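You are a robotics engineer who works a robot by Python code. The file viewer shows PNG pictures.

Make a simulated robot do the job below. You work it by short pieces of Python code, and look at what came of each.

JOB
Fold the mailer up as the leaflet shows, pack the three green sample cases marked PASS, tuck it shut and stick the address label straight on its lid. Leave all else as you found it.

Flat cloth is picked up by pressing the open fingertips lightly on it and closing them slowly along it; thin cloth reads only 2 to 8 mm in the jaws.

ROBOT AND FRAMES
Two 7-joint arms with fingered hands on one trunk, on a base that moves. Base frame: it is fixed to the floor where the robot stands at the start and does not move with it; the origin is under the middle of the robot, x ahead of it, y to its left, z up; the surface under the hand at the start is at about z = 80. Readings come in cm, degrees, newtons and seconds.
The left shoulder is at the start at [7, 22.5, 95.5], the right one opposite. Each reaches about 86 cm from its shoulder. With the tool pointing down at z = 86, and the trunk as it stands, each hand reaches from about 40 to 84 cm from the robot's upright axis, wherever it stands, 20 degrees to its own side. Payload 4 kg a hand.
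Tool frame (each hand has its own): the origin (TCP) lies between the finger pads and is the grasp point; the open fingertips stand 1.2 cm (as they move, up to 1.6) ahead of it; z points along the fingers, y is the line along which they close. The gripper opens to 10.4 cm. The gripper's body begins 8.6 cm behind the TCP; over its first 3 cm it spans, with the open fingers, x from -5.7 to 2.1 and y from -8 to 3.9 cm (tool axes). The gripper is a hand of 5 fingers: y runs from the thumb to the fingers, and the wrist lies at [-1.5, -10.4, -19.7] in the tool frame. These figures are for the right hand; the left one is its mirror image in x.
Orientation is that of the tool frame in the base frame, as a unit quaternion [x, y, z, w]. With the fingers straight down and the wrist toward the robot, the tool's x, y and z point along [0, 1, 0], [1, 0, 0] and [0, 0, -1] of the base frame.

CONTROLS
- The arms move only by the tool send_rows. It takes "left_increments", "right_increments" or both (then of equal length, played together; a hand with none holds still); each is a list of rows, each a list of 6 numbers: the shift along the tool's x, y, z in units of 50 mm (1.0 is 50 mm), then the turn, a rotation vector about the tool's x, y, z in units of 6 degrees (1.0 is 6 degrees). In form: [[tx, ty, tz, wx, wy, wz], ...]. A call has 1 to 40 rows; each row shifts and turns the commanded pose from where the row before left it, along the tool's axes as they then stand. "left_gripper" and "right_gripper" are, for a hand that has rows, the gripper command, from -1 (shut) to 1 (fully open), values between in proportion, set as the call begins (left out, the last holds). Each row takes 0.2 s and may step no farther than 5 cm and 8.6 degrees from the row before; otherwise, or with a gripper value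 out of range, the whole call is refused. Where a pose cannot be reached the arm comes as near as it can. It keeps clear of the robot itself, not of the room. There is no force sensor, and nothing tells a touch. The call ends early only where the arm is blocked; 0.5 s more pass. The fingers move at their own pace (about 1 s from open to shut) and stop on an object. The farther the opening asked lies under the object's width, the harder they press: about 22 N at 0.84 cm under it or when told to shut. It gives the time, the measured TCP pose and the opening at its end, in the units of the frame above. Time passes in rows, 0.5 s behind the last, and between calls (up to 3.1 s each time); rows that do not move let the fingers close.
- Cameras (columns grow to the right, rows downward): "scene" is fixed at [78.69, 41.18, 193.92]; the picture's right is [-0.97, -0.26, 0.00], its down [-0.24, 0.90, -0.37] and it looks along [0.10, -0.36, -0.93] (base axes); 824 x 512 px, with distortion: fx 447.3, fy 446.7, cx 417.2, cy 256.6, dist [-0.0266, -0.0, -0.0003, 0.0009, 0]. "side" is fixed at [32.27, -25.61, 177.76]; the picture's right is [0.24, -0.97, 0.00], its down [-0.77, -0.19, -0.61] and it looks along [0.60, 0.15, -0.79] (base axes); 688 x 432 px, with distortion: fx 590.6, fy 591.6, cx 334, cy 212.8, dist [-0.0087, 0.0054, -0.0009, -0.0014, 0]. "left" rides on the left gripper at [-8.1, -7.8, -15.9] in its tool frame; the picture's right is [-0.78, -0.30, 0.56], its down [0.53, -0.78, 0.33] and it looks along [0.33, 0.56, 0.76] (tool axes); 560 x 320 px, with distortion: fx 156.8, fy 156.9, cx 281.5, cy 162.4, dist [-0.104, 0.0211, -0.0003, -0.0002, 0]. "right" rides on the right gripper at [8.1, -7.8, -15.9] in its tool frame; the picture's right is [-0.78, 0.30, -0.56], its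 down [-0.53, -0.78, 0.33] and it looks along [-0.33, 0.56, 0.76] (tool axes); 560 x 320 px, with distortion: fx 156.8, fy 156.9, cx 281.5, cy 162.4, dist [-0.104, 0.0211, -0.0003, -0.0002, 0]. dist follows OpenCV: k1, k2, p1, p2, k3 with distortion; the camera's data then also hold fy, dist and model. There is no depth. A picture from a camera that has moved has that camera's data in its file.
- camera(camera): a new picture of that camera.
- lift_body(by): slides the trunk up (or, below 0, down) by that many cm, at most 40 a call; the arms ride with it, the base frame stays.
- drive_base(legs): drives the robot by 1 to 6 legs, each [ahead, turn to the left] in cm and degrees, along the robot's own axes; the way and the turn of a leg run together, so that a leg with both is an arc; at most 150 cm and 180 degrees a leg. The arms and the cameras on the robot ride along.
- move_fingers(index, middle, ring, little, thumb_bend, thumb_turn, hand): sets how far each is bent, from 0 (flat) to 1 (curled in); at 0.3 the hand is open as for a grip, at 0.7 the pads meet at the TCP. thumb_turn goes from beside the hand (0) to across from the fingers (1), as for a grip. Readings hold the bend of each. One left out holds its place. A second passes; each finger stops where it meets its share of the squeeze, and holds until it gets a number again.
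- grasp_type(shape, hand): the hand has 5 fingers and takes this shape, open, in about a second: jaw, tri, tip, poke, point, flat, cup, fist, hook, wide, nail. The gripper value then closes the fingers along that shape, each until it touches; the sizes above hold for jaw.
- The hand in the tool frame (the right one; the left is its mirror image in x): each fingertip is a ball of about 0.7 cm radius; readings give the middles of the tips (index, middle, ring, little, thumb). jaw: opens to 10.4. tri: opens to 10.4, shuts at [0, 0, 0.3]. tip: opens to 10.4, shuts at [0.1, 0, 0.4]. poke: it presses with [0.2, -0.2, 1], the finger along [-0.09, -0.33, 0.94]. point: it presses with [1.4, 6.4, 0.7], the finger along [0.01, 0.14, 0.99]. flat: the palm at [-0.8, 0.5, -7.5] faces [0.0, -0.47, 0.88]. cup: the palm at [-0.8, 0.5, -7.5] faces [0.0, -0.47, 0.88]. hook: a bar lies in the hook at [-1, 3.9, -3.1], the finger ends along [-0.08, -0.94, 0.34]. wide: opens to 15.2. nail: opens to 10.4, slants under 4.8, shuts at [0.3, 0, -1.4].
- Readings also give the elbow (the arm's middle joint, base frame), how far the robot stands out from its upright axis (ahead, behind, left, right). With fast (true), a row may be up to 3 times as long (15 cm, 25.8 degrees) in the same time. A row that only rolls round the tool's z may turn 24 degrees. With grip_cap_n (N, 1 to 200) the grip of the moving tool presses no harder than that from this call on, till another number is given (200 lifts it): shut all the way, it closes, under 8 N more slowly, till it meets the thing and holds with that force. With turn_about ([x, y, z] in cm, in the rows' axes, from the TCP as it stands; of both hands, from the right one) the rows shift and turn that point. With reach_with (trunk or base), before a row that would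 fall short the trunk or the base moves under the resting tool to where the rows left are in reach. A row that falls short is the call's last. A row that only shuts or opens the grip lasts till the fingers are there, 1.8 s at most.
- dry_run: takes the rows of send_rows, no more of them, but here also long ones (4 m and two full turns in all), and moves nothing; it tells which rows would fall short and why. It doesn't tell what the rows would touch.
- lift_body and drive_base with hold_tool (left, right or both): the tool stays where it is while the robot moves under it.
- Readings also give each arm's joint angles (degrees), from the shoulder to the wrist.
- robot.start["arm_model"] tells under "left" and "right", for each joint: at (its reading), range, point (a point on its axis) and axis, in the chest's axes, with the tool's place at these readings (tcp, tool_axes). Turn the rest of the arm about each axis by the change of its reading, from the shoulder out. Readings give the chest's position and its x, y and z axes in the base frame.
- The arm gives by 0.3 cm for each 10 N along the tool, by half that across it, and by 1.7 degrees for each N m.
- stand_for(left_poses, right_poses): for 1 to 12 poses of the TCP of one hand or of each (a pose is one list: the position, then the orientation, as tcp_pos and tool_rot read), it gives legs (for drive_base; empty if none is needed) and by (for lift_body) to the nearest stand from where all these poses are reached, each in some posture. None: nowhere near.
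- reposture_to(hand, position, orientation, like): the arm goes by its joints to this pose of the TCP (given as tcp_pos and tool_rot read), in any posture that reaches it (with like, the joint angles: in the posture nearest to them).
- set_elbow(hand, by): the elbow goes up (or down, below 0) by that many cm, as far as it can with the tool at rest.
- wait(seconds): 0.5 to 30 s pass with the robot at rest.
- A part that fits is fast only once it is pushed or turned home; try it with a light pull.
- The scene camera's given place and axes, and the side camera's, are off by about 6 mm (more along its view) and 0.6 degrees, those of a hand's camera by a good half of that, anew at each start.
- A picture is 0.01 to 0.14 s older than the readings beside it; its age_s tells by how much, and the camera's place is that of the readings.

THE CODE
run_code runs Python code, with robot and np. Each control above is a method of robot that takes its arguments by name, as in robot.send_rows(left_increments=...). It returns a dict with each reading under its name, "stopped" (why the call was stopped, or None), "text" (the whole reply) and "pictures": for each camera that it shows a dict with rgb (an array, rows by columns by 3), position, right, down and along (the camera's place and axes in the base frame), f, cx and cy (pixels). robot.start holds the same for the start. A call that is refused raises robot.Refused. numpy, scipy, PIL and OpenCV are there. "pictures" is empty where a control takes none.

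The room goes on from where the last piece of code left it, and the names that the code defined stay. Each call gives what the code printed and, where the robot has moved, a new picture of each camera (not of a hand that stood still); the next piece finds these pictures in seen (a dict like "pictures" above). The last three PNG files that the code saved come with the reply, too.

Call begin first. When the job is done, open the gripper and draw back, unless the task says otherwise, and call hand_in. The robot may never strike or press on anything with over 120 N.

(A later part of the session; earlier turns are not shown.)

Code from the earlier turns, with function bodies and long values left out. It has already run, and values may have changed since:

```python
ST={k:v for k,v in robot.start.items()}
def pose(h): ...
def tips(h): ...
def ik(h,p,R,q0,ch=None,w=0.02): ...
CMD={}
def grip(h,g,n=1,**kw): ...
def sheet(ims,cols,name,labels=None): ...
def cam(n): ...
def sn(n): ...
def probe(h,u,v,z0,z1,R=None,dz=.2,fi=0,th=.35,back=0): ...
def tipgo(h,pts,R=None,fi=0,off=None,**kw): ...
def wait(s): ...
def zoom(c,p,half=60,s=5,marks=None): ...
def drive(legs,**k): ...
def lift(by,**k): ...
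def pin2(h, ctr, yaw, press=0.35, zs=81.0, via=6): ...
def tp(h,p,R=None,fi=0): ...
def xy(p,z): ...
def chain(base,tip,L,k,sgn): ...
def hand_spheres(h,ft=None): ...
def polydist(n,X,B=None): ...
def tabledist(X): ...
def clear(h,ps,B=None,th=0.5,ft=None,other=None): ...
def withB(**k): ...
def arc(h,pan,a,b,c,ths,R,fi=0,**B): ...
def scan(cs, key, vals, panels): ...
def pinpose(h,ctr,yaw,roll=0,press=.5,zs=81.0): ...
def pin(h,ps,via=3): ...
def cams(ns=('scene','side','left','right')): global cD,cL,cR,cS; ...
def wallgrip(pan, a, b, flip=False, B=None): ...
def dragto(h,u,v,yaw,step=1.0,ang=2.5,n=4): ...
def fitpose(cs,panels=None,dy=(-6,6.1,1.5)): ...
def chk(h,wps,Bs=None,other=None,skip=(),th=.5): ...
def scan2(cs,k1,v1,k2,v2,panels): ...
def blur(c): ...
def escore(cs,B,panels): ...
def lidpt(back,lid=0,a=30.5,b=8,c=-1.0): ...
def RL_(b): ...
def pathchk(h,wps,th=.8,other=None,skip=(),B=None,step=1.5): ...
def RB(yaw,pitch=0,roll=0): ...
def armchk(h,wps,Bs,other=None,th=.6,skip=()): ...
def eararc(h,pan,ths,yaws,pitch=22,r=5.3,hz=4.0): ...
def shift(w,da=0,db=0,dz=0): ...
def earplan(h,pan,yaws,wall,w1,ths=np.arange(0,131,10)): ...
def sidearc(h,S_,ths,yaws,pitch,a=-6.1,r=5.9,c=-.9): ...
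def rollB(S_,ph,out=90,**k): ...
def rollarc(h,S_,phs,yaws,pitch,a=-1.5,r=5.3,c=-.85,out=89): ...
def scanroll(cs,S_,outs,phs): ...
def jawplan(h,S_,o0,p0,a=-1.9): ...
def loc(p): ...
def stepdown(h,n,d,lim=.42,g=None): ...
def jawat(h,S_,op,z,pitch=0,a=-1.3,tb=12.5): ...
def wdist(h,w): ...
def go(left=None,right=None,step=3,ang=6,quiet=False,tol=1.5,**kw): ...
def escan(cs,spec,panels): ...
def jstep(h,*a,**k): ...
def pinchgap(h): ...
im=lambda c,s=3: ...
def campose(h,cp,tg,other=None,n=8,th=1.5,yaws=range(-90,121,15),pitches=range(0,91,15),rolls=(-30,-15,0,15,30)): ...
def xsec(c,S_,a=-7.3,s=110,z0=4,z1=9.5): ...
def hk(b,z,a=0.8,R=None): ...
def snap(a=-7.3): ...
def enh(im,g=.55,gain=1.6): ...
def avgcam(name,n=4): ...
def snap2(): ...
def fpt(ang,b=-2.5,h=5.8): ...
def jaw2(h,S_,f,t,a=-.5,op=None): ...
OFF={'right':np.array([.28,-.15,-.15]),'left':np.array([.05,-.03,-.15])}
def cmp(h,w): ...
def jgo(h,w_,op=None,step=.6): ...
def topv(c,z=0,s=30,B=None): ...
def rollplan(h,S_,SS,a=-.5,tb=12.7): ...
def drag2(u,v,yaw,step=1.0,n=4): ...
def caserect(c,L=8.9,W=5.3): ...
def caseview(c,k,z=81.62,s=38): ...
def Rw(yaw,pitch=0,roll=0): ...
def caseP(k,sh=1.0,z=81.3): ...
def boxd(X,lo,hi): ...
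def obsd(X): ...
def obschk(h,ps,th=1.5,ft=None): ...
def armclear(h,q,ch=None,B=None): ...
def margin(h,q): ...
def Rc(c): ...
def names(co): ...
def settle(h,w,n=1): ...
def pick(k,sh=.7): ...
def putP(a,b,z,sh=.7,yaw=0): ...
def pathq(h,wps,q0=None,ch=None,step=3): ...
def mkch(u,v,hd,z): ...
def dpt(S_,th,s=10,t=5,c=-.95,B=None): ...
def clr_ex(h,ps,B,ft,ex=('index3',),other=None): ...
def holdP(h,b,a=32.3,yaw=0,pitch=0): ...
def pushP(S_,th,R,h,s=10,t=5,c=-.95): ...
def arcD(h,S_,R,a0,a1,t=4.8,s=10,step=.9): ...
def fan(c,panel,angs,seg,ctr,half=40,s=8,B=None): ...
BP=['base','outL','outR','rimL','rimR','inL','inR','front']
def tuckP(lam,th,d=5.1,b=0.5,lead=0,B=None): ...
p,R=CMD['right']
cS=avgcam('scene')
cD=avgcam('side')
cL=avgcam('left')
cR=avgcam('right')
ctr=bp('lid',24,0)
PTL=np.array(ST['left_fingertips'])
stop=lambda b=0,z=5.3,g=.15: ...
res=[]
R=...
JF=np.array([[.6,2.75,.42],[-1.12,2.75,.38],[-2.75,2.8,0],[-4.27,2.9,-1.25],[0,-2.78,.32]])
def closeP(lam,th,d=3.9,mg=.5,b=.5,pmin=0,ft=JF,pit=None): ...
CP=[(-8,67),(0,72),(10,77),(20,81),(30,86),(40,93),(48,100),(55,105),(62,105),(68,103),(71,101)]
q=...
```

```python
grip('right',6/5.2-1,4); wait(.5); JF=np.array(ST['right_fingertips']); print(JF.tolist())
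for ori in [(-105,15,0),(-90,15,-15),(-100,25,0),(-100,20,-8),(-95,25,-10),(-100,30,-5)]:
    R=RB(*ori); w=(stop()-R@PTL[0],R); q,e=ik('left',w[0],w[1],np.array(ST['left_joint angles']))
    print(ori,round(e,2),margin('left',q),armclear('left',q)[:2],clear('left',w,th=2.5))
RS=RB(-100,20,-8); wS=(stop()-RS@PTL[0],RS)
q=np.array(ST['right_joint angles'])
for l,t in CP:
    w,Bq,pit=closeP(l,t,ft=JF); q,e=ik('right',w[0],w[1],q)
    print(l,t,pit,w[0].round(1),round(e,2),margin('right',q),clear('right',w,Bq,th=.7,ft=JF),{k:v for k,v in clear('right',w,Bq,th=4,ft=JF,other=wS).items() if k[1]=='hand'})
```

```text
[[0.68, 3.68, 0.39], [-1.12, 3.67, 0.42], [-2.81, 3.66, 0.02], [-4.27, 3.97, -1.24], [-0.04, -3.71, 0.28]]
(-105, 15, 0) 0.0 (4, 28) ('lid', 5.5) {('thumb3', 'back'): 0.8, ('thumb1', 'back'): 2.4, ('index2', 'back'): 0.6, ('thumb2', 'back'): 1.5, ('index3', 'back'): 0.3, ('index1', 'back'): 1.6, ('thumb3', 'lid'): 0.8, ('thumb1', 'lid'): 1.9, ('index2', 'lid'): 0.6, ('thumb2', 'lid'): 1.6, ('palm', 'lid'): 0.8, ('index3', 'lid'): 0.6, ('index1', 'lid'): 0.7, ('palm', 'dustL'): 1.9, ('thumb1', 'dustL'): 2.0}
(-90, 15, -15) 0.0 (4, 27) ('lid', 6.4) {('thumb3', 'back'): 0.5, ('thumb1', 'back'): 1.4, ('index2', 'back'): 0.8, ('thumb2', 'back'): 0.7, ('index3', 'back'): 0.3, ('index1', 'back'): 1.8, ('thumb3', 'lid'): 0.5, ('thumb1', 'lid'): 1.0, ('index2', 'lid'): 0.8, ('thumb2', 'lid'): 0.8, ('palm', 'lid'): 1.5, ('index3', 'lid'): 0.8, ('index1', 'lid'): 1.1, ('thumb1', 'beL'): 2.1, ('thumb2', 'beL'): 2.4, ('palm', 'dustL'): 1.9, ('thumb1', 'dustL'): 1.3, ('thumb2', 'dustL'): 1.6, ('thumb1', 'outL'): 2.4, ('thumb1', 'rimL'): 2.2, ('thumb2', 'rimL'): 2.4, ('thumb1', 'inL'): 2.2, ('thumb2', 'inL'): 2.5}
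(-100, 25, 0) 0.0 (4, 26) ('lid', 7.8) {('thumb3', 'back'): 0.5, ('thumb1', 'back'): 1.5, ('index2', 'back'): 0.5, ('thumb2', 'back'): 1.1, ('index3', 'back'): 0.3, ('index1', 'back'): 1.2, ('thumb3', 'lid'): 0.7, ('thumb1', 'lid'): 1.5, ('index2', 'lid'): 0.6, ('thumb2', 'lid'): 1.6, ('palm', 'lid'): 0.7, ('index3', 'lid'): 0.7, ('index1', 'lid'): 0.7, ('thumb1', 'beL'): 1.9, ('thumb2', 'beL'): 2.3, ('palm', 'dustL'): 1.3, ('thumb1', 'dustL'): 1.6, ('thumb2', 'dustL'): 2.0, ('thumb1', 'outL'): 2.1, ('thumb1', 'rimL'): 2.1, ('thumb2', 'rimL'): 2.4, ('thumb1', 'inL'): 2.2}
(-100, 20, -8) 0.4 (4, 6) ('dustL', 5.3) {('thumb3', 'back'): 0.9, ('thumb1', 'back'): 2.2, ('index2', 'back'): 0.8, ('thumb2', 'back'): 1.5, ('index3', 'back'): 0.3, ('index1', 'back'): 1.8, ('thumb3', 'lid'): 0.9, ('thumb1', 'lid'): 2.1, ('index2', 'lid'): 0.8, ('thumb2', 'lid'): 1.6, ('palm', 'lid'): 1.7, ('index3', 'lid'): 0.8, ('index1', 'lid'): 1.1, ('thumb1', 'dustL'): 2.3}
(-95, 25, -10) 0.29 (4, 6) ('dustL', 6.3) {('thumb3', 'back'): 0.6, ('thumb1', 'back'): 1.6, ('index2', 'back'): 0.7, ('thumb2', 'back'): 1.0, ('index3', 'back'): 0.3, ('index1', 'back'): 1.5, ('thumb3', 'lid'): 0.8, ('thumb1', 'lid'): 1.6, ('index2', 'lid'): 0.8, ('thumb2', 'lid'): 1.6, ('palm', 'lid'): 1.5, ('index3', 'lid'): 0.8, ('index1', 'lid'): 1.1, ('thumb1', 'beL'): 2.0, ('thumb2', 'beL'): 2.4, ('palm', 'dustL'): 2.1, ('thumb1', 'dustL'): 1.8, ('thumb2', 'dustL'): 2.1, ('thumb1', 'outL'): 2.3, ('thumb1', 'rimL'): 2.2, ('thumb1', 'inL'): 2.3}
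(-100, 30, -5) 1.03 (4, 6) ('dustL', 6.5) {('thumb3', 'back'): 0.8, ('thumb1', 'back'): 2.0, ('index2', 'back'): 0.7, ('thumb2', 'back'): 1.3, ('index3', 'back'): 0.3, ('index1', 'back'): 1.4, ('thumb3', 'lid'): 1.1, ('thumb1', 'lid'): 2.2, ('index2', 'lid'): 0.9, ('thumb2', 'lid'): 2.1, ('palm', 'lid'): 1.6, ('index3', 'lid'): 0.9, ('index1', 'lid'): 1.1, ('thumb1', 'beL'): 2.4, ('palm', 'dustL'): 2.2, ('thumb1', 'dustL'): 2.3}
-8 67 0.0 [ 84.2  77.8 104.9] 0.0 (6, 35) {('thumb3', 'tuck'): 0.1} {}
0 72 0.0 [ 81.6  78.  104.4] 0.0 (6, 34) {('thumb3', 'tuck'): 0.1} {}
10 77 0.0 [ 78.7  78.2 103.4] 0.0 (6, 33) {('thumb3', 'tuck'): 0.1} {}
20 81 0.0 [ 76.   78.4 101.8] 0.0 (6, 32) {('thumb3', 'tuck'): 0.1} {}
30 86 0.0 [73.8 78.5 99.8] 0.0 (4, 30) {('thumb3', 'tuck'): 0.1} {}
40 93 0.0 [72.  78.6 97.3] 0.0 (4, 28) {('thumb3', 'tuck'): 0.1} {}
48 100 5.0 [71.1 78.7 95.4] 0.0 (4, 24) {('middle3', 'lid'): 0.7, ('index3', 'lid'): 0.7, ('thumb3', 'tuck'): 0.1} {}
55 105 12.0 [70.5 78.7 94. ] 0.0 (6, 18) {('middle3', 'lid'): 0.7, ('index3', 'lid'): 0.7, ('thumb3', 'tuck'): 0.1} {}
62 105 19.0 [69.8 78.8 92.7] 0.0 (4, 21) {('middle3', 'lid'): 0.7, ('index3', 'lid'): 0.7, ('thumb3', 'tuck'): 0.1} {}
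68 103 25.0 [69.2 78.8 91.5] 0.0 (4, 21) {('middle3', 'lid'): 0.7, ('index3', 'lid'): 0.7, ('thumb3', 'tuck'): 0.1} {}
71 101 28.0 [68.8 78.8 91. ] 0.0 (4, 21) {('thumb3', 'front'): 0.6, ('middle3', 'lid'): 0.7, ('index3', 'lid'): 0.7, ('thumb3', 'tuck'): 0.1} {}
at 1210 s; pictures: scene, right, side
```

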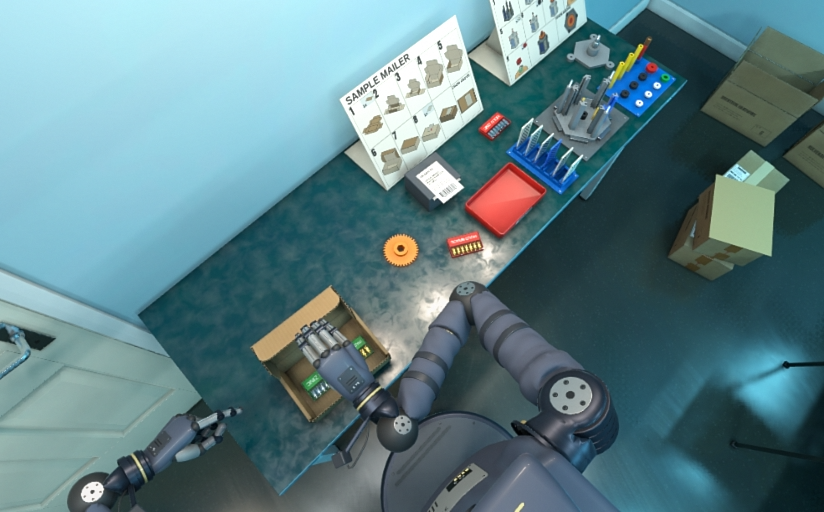

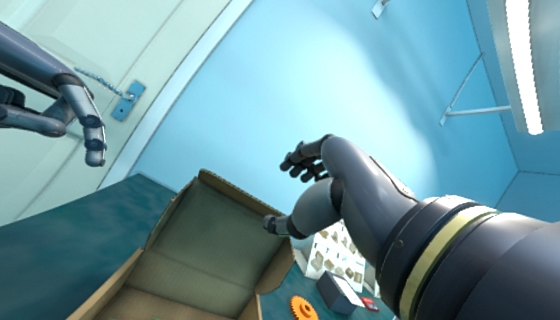

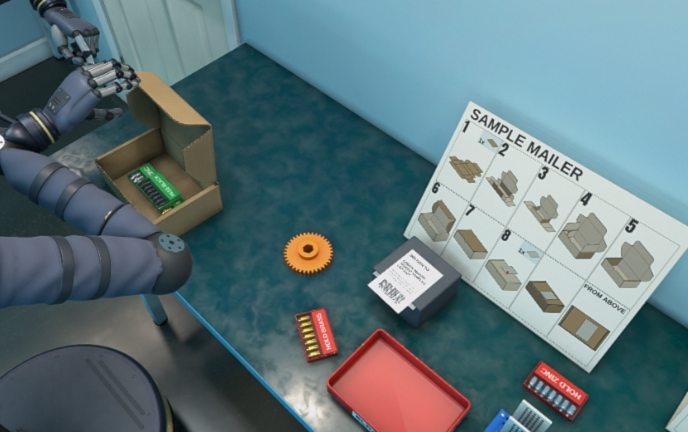

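```python
w0,_,_=closeP(BX['lid'],67,ft=JF)
W=[(CMD['right'][0]+[1,0,4],RB(0,40)),(w0[0]+[-2,0,7],RB(0,10)),(w0[0]+[0.3,0,2],w0[1])]
pathchk('right',W,th=1.5,other=pose('left'))
go(right=W,step=2,ang=6); print(ST['right_joint angles'])
settle('right',W[-1]); OFF['right']=CMD['right'][0]-W[-1][0]; print(OFF)
go(right=[cmp('right',closeP(l,t,ft=JF)[0]) for l,t in [(BX['lid'],67),(0,72),(10,77),(20,81)]],step=.6,ang=3)
CS=cams(); Bq=withB(lid=20,tuck=81); ctr=bp('base',2,0,12)
sheet([view(cR,ctr,110,size=900,B=Bq),view(cL,ctr,70,size=900,B=Bq),view(cS,ctr,90,size=900,B=Bq),view(cD,ctr,90,size=900,B=Bq)],2,'c.png')
```

```text
right 14 {}
right at [ 84.2   77.74 106.9 ] err [-0.26 -0.09 -0.03] rot [0.02 0.26 0.14] open 5.97
[54.8, -9.0, -29.6, 92.3, -0.4, -113.3, 33.3]
{'right': array([0.26, 0.09, 0.03]), 'left': array([0., 0., 0.])}
right at [ 76.04  78.27 101.96] err [-0.23 -0.18  0.09] rot [0.22 0.13 0.14] open 5.97
at 1218 s; pictures: scene, right, side, c.png
```

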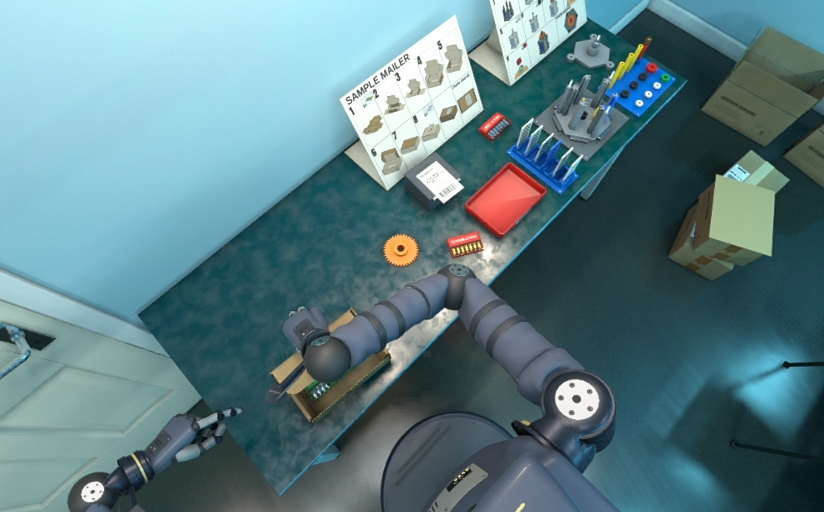

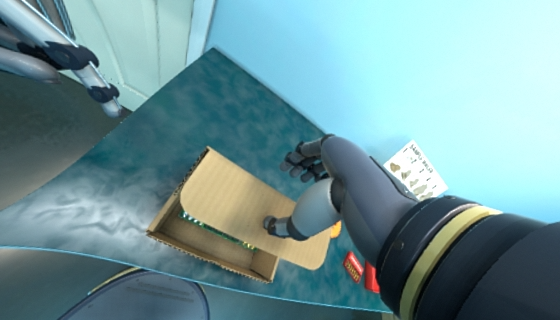

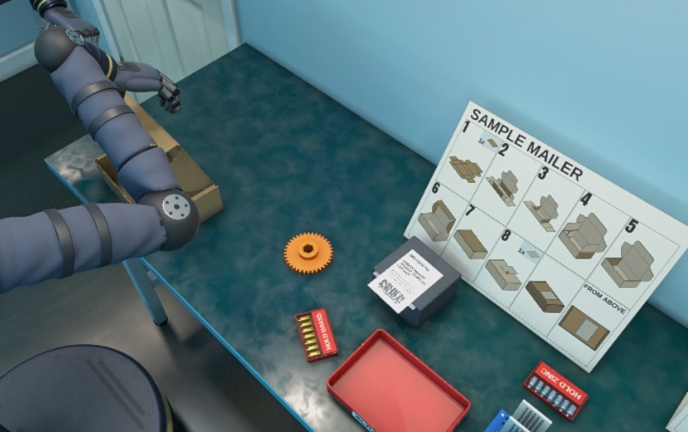

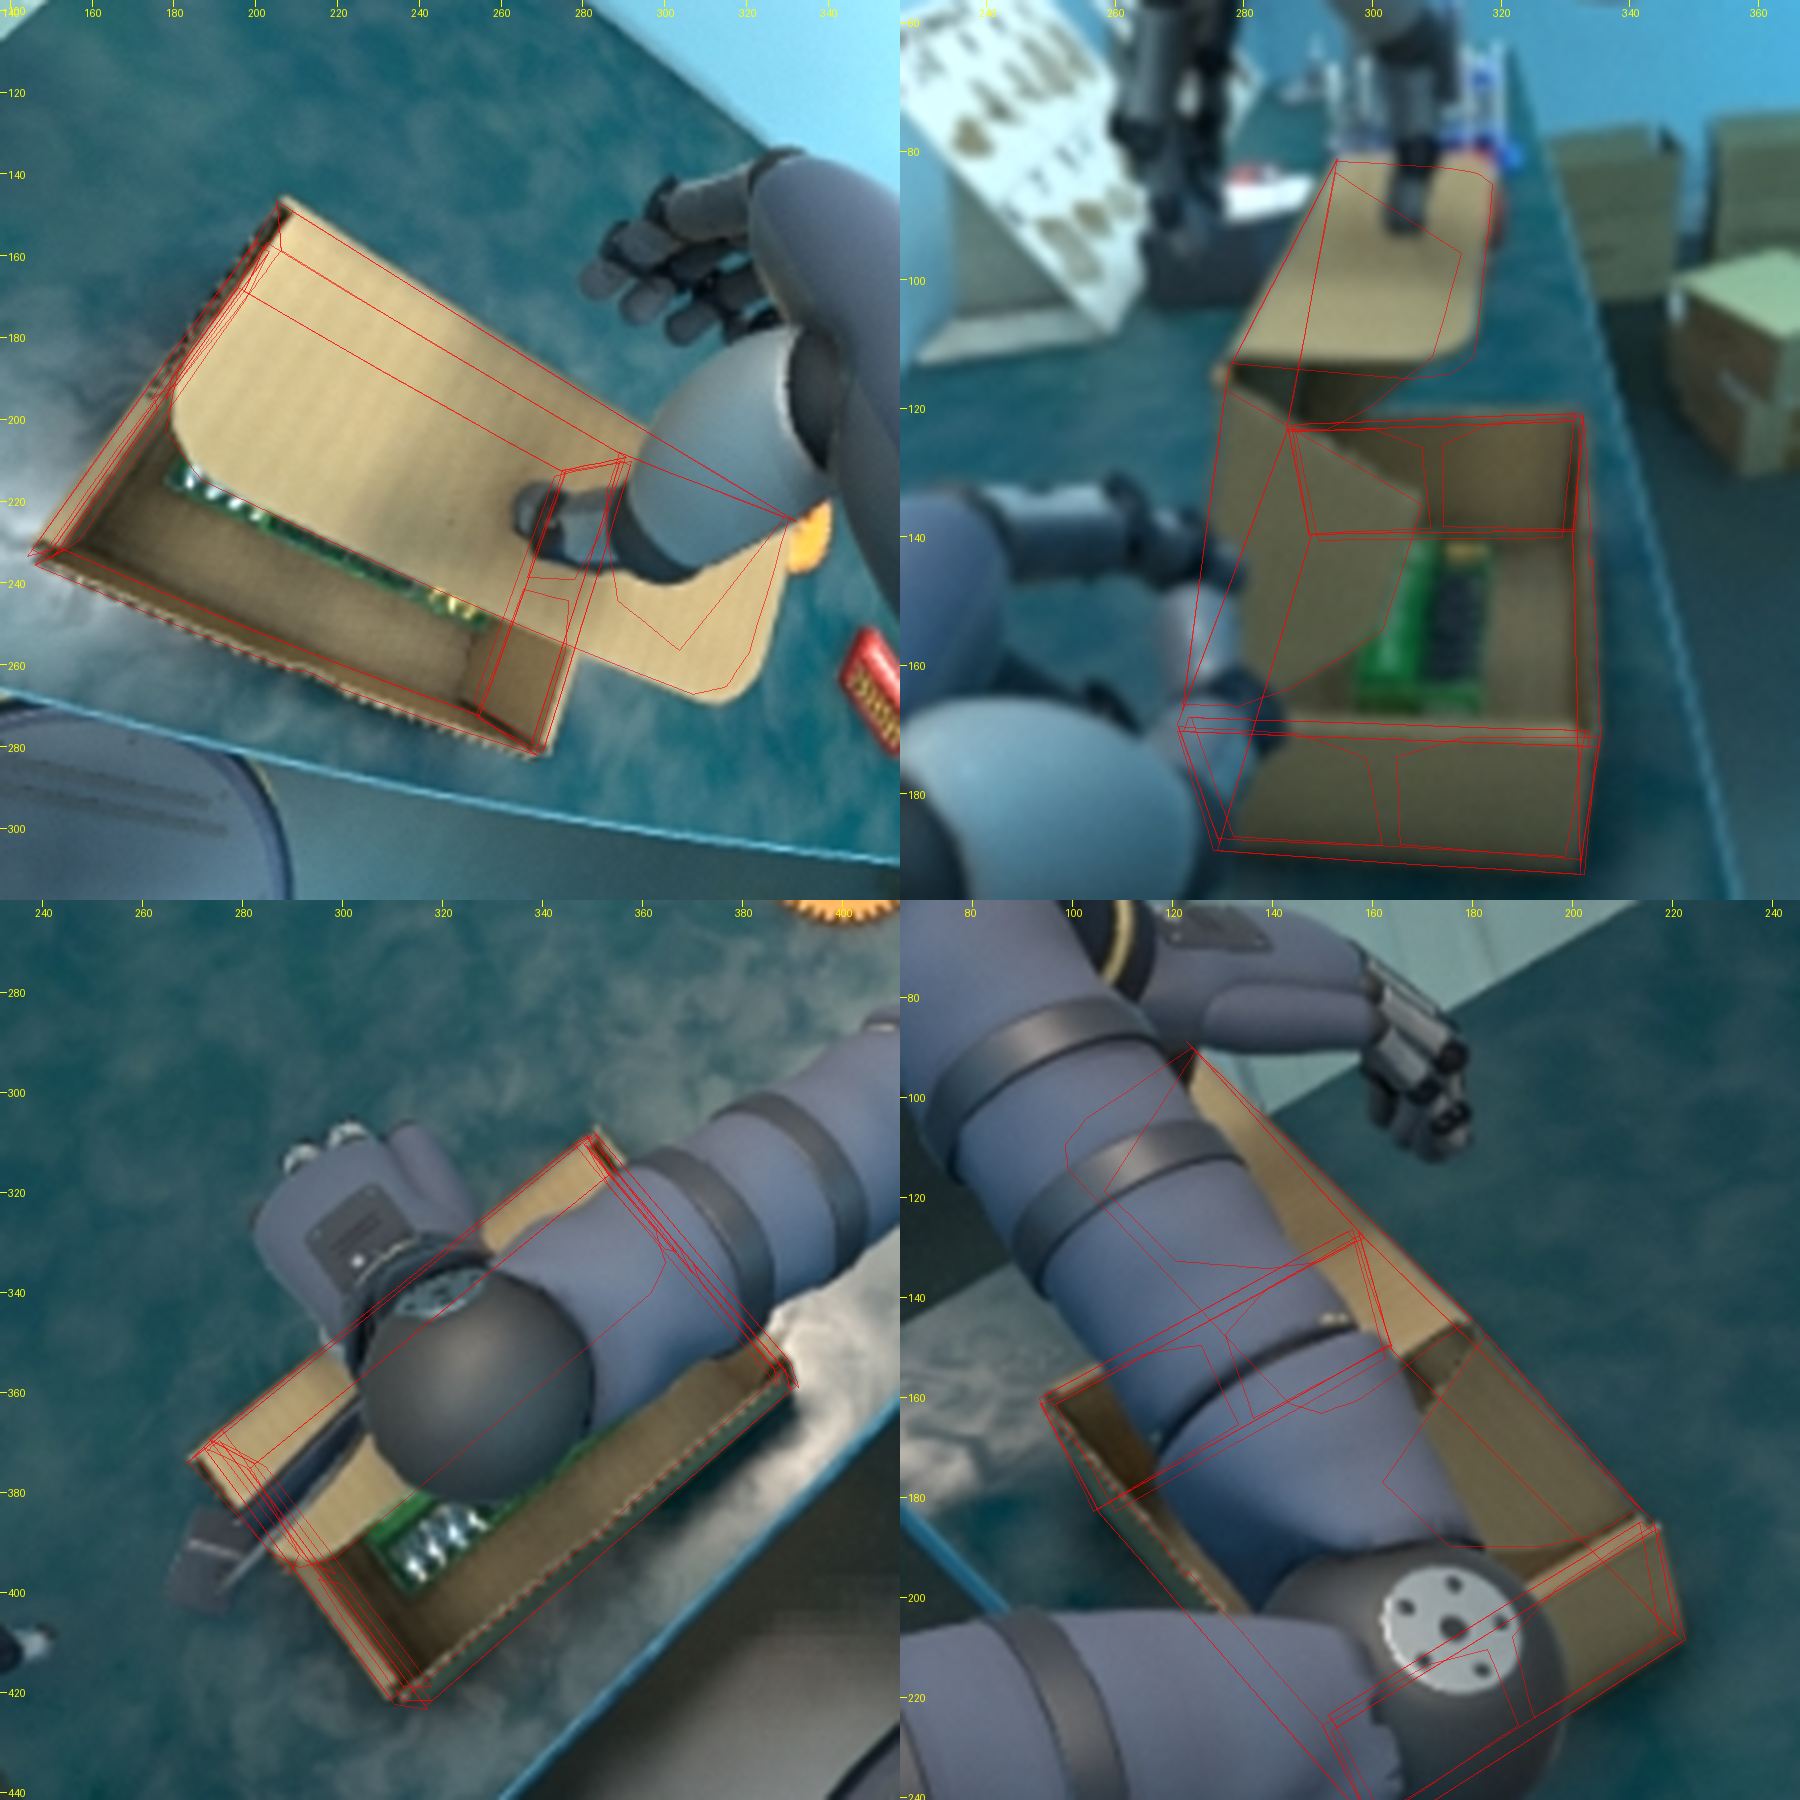

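```python
go(right=[cmp('right',closeP(l,t,ft=JF)[0]) for l,t in [(28,85),(36,89)]],step=.5,ang=3)
cS=avgcam('scene'); cD=avgcam('side'); cL=avgcam('left'); cR=avgcam('right'); Bq=withB(lid=36,tuck=86); ctr=bp('base',2,0,10)
sheet([view(cR,bp('base',2,10,10),50,size=900,over=False),view(cL,ctr,60,size=900,B=Bq),view(cS,ctr,80,size=900,B=Bq),view(cD,ctr,80,size=900,B=Bq)],2,'c.png')
```

```text
right at [72.53 78.59 98.64] err [-0.35 -0.08  0.19] rot [0.22 0.13 0.14] open 6.12
at 1221 s; pictures: scene, right, side, c.png
```

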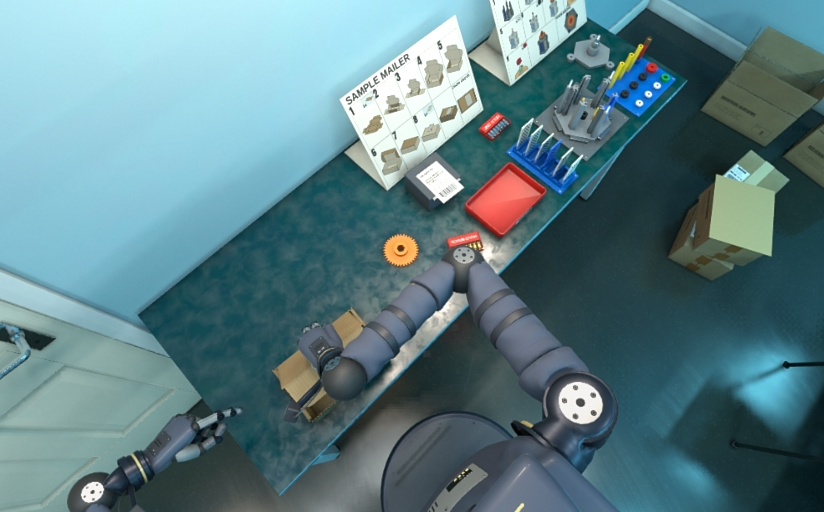

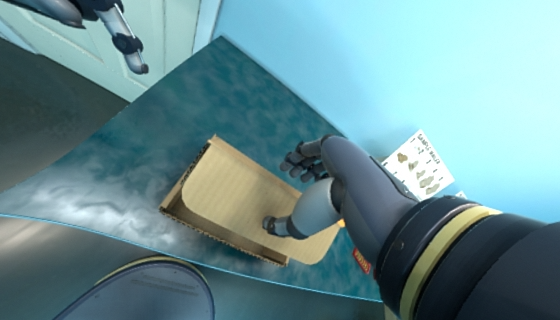

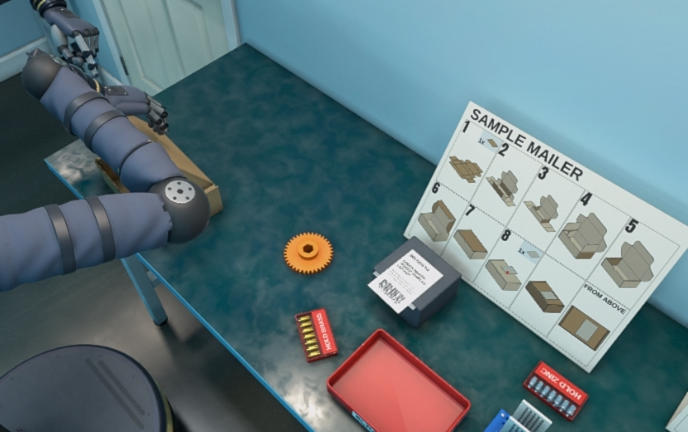

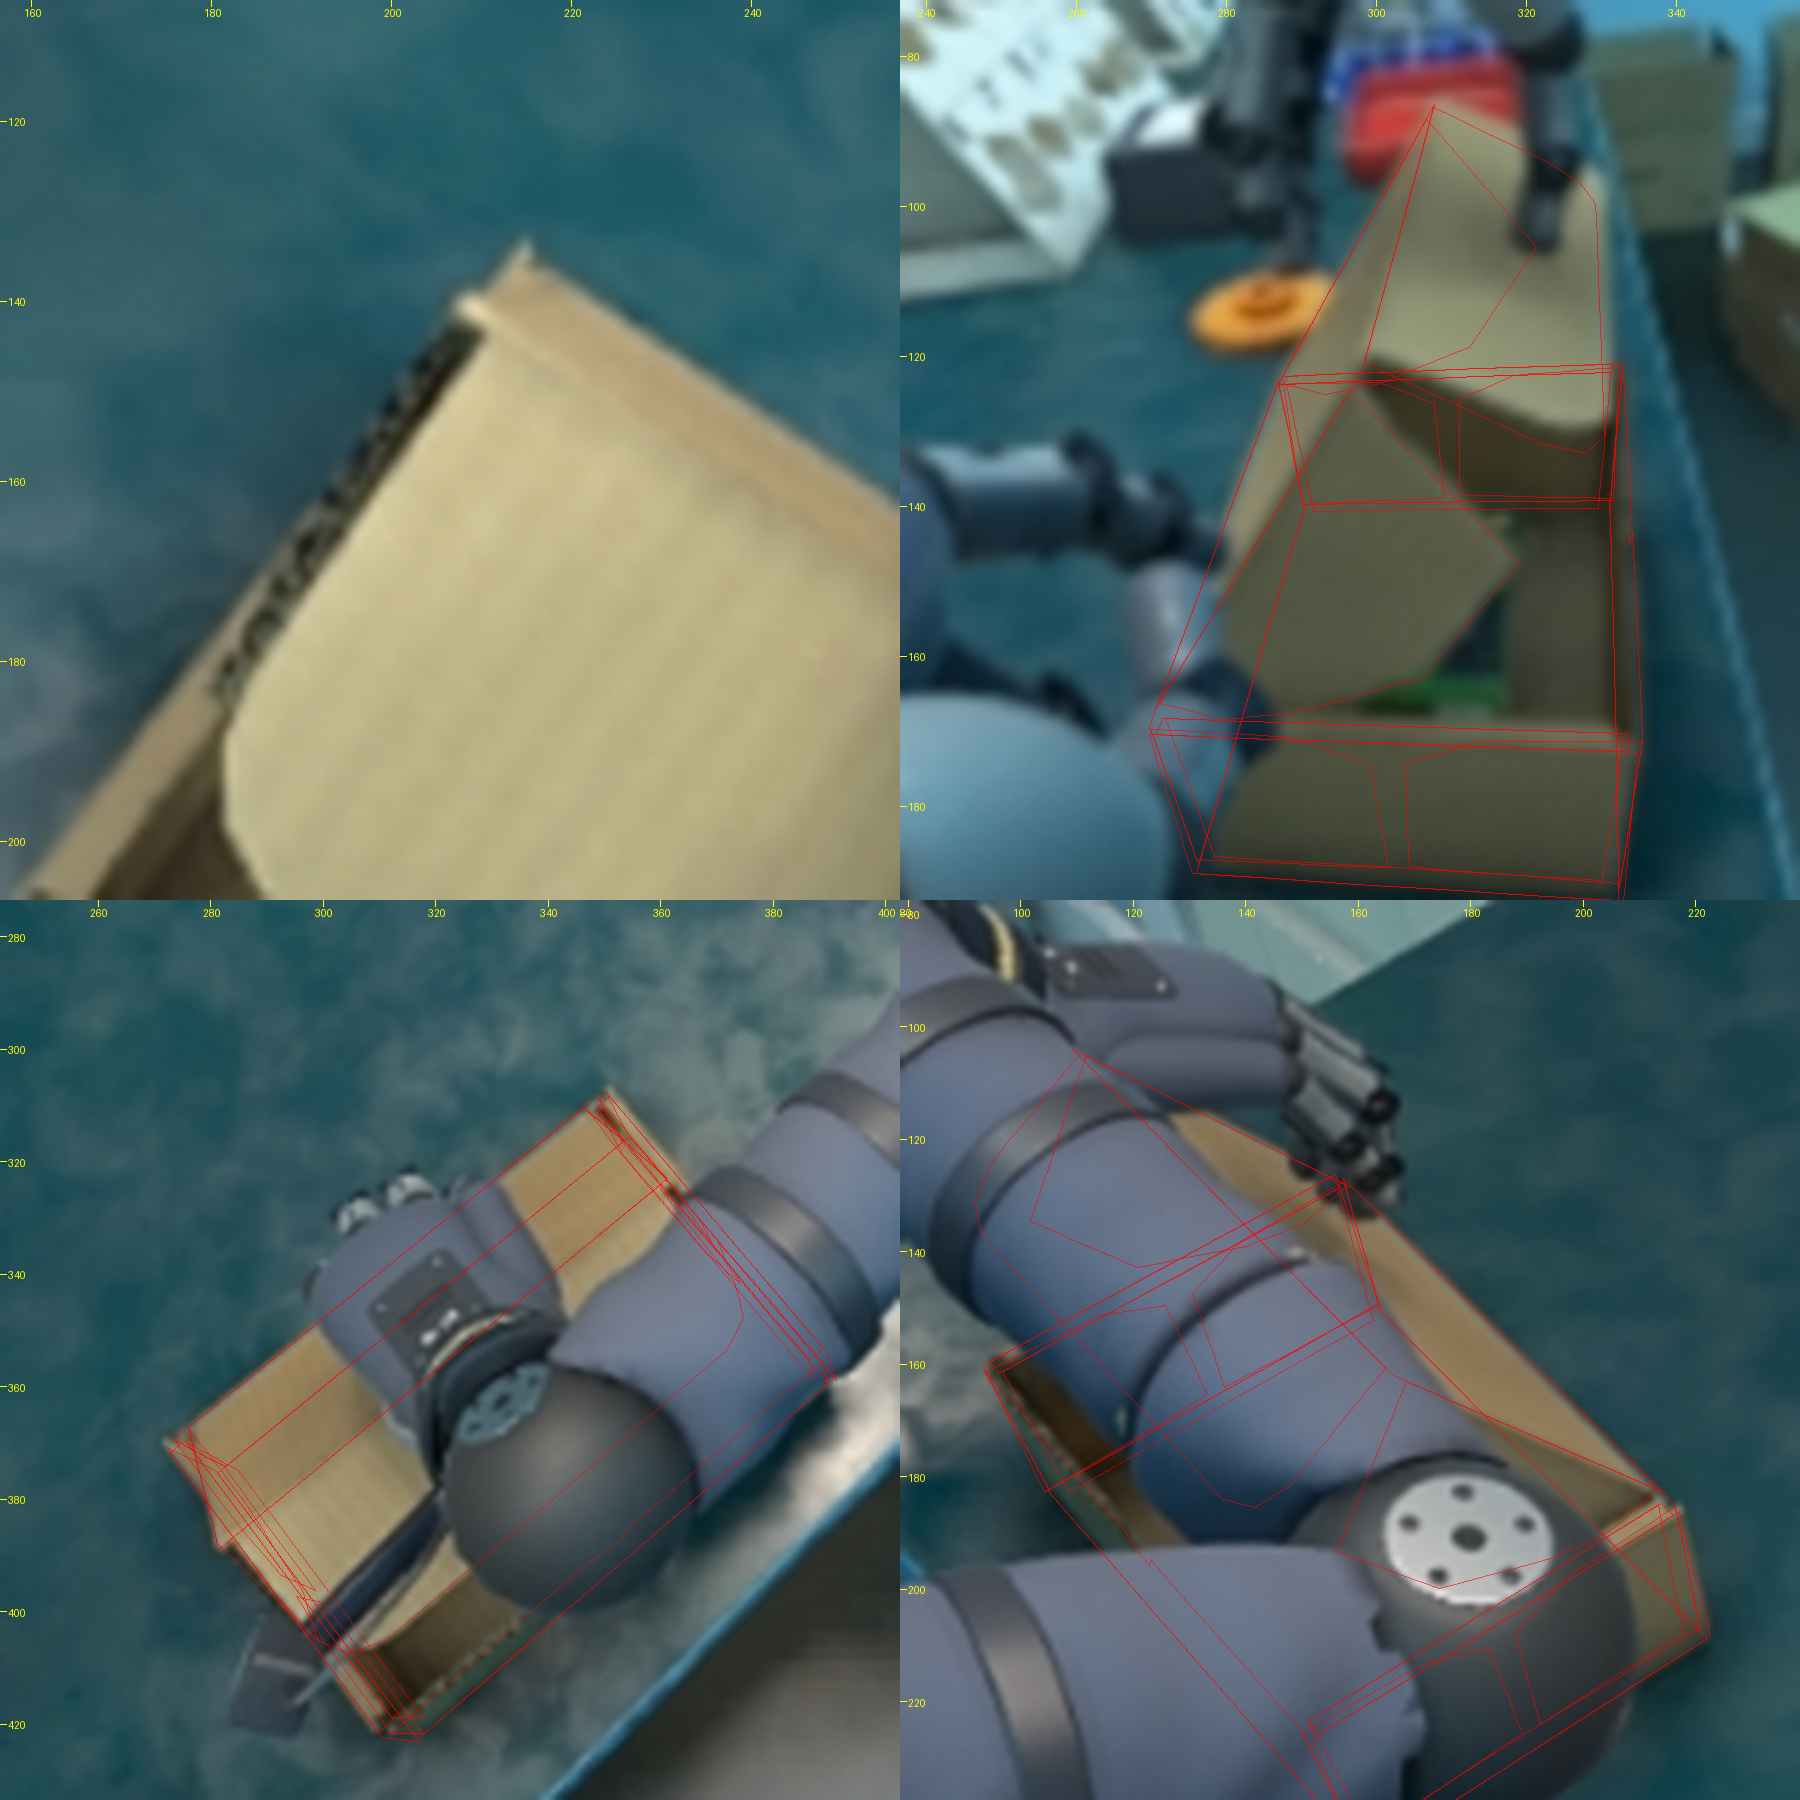

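```python
BX.update(lid=36,tuck=83)
oths=[closeP(l,t,ft=JF)[0] for l,t in [(36,89),(55,105),(71,101)]]
C2,r2,_=hand_spheres('right',JF); oth=(np.vstack([w[0]+C2@w[1].T for w in oths]),np.tile(r2,3))
res=[]
for yaw in range(-105,-29,15):
  for pit in range(0,61,10):
    for rol in (-45,-30,-15,0,15):
        R=RB(yaw,pit,rol); w=(stop()-R@PTL[0],R)
        c=clr_ex('left',w,BX,PTL)
        if c[0]>.35:
            C1,r1,_=hand_spheres('left',PTL); X=w[0]+C1@R.T
            hd=(np.linalg.norm(X[:,None]-oth[0][None],axis=2)-oth[1]-r1[:,None]).min()
            q,e=ik('left',w[0],w[1],np.array(ST['left_joint angles']))
            if e<.05 and margin('left',q)[1]>12: res.append((round(c[0],2),c[1],yaw,pit,rol,round(hd,1),margin('left',q),armclear('left',q)[:2],loc(w[0]+R@[-8.1,-7.8,-15.9]).round()))
res.sort(key=lambda r:-r[-1][1])
for r_ in res[:25]: print(r_)
```

```text
(np.float64(0.62), 'back', -105, 20, 0, np.float64(8.7), (4, 17), ('lid', 6.7), array([ 7., 20., 15.]))
(np.float64(0.52), 'back', -90, 20, -15, np.float64(9.2), (4, 19), ('lid', 7.3), array([ 6., 19., 17.]))
(np.float64(0.55), 'back', -105, 10, 0, np.float64(7.6), (6, 32), ('lid', 7.7), array([ 6., 18., 19.]))
(np.float64(0.51), 'back', -90, 10, -15, np.float64(8.6), (6, 31), ('lid', 7.9), array([ 6., 17., 20.]))
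(np.float64(0.47), 'back', -105, 0, 0, np.float64(6.5), (6, 36), ('lid', 7.9), array([ 6., 15., 21.]))
(np.float64(0.72), 'back', -90, 0, -15, np.float64(7.7), (6, 32), ('lid', 7.8), array([ 6., 14., 22.]))
at 1221 s; pictures: none, as the robot has not moved
```

```python
RS=RB(-90,15,-15); wS=(stop()-RS@PTL[0],RS)
W=[shift(wS,2.5,12,9),shift(wS,2.0,2,3),shift(wS,1.2,0,0)]
pathchk('left',W,th=1.5,other=pose('right'))
go(left=W,step=2); print(loc(tips('left')[0]),ST['left_joint angles'])
e=stop()-tips('left')[0]; go(left=[(CMD['left'][0]+e,RS)],step=.4); print(loc(tips('left')[0]),loc(stop()))
CS=cams(); ctr=bp('base',2,0,10)
sheet([view(cR,ctr,90,size=900),view(cL,ctr,110,size=900)],2,'c.png')
```

```text
left 22 {('index3', 'back'): (1.5, 21)}
left at [84.62 83.07 83.51] err [-0.05 -0.2  -0.14] rot [-0.39 -0.12  0.18] open 9.62
[ 9.87 -0.2   5.16] [67.5, 1.8, -65.9, 9.8, 116.2, -87.5, -93.1]
left at [83.57 83.28 83.77] err [ 0.06 -0.27  0.02] rot [-0.39 -0.12  0.18] open 9.62
[ 8.8  -0.06  5.42] [ 8.68 -0.    5.26]
at 1226 s; pictures: scene, left, side, c.png
```

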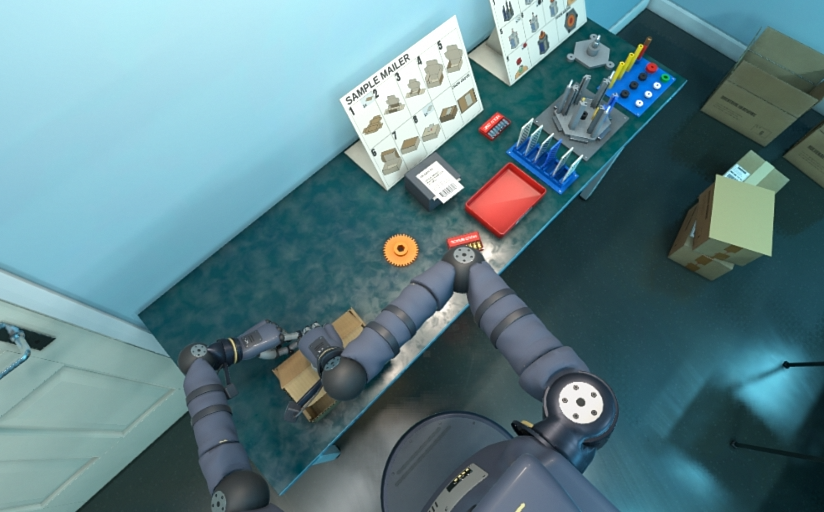

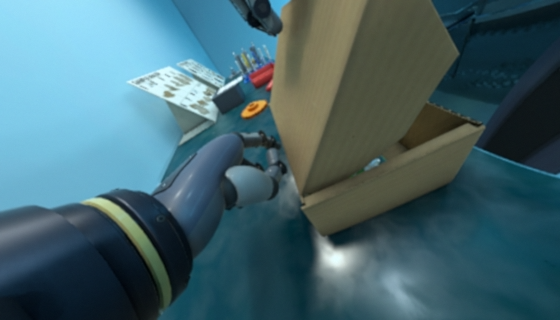

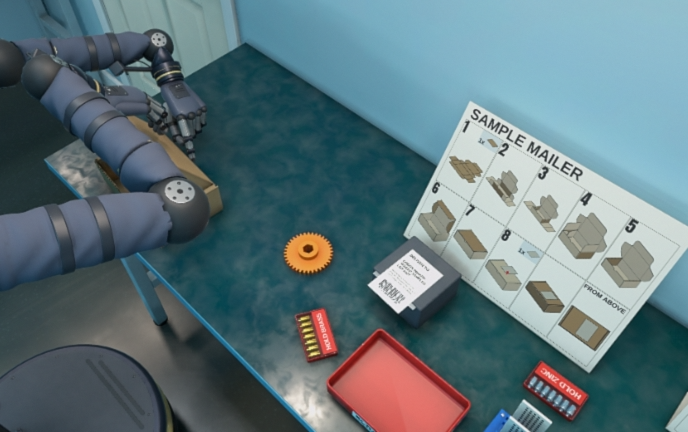

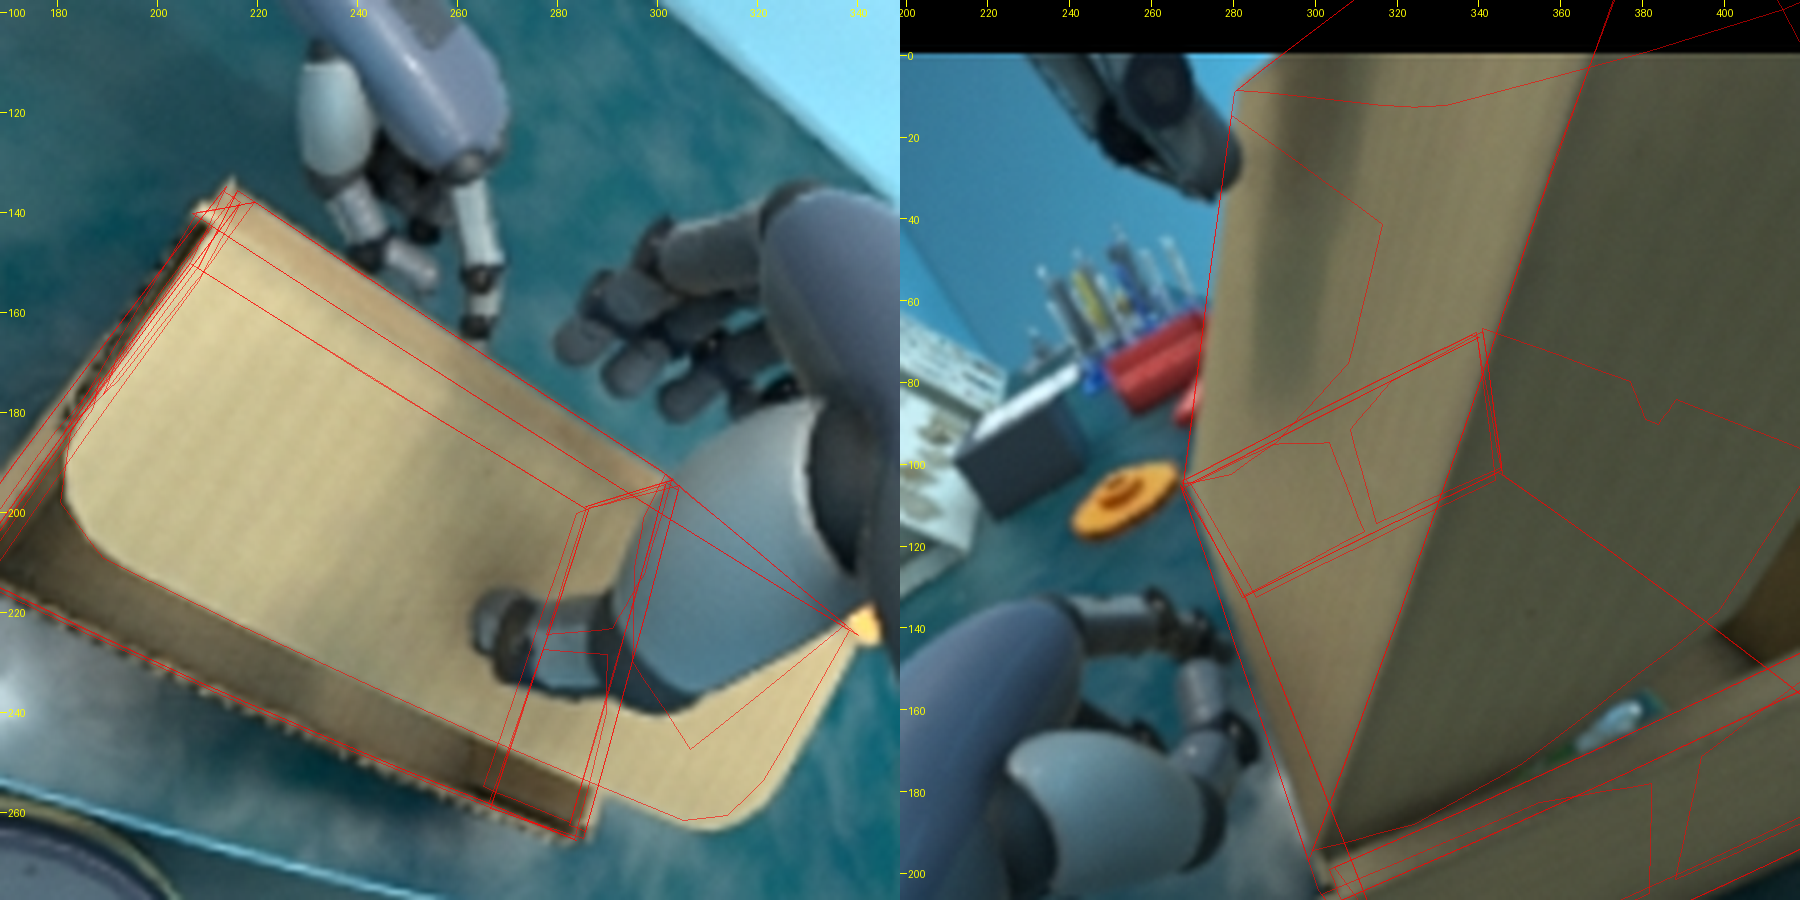

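```python
def thumb_on(panel='tuck',B=None,h='right',fi=4):
    Rt,tt=ptf(panel,B); return ((tips(h)[fi]-tt)@Rt)
print(thumb_on(), ST['right_fingertips'])
JF=np.array(ST['right_fingertips'])
go(right=[cmp('right',closeP(l,t,d=4.0,ft=JF)[0]) for l,t in [(42,96),(48,102)]],step=.4,ang=3)
cS=avgcam('scene'); cD=avgcam('side'); cL=avgcam('left'); cR=avgcam('right'); BX.update(lid=48,tuck=96); ctr=bp('base',-1,3,9)
print(thumb_on(),loc(tips('left')[0]),pose('left')[0]-CMD['left'][0])
sheet([view(cR,ctr,90,size=900),view(cL,bp('base',-1,10,9),130,size=900),view(cS,ctr,80,size=900),view(cD,ctr,80,size=900)],2,'c.png')
```

```text
[33.13  0.52 -0.79] [[0.68, 3.68, 0.39], [-1.12, 3.67, 0.42], [-2.81, 3.66, 0.02], [-4.27, 3.97, -1.24], [0.01, -3.81, 0.31]]
right at [71.07 78.52 95.64] err [-0.41 -0.2   0.33] rot [0.2  0.47 0.3 ] open 6.21
[32.92  0.36 -0.88] [ 8.75 -0.03  5.43] [ 0.03 -0.24  0.04]
at 1228 s; pictures: scene, right, side, c.png
```

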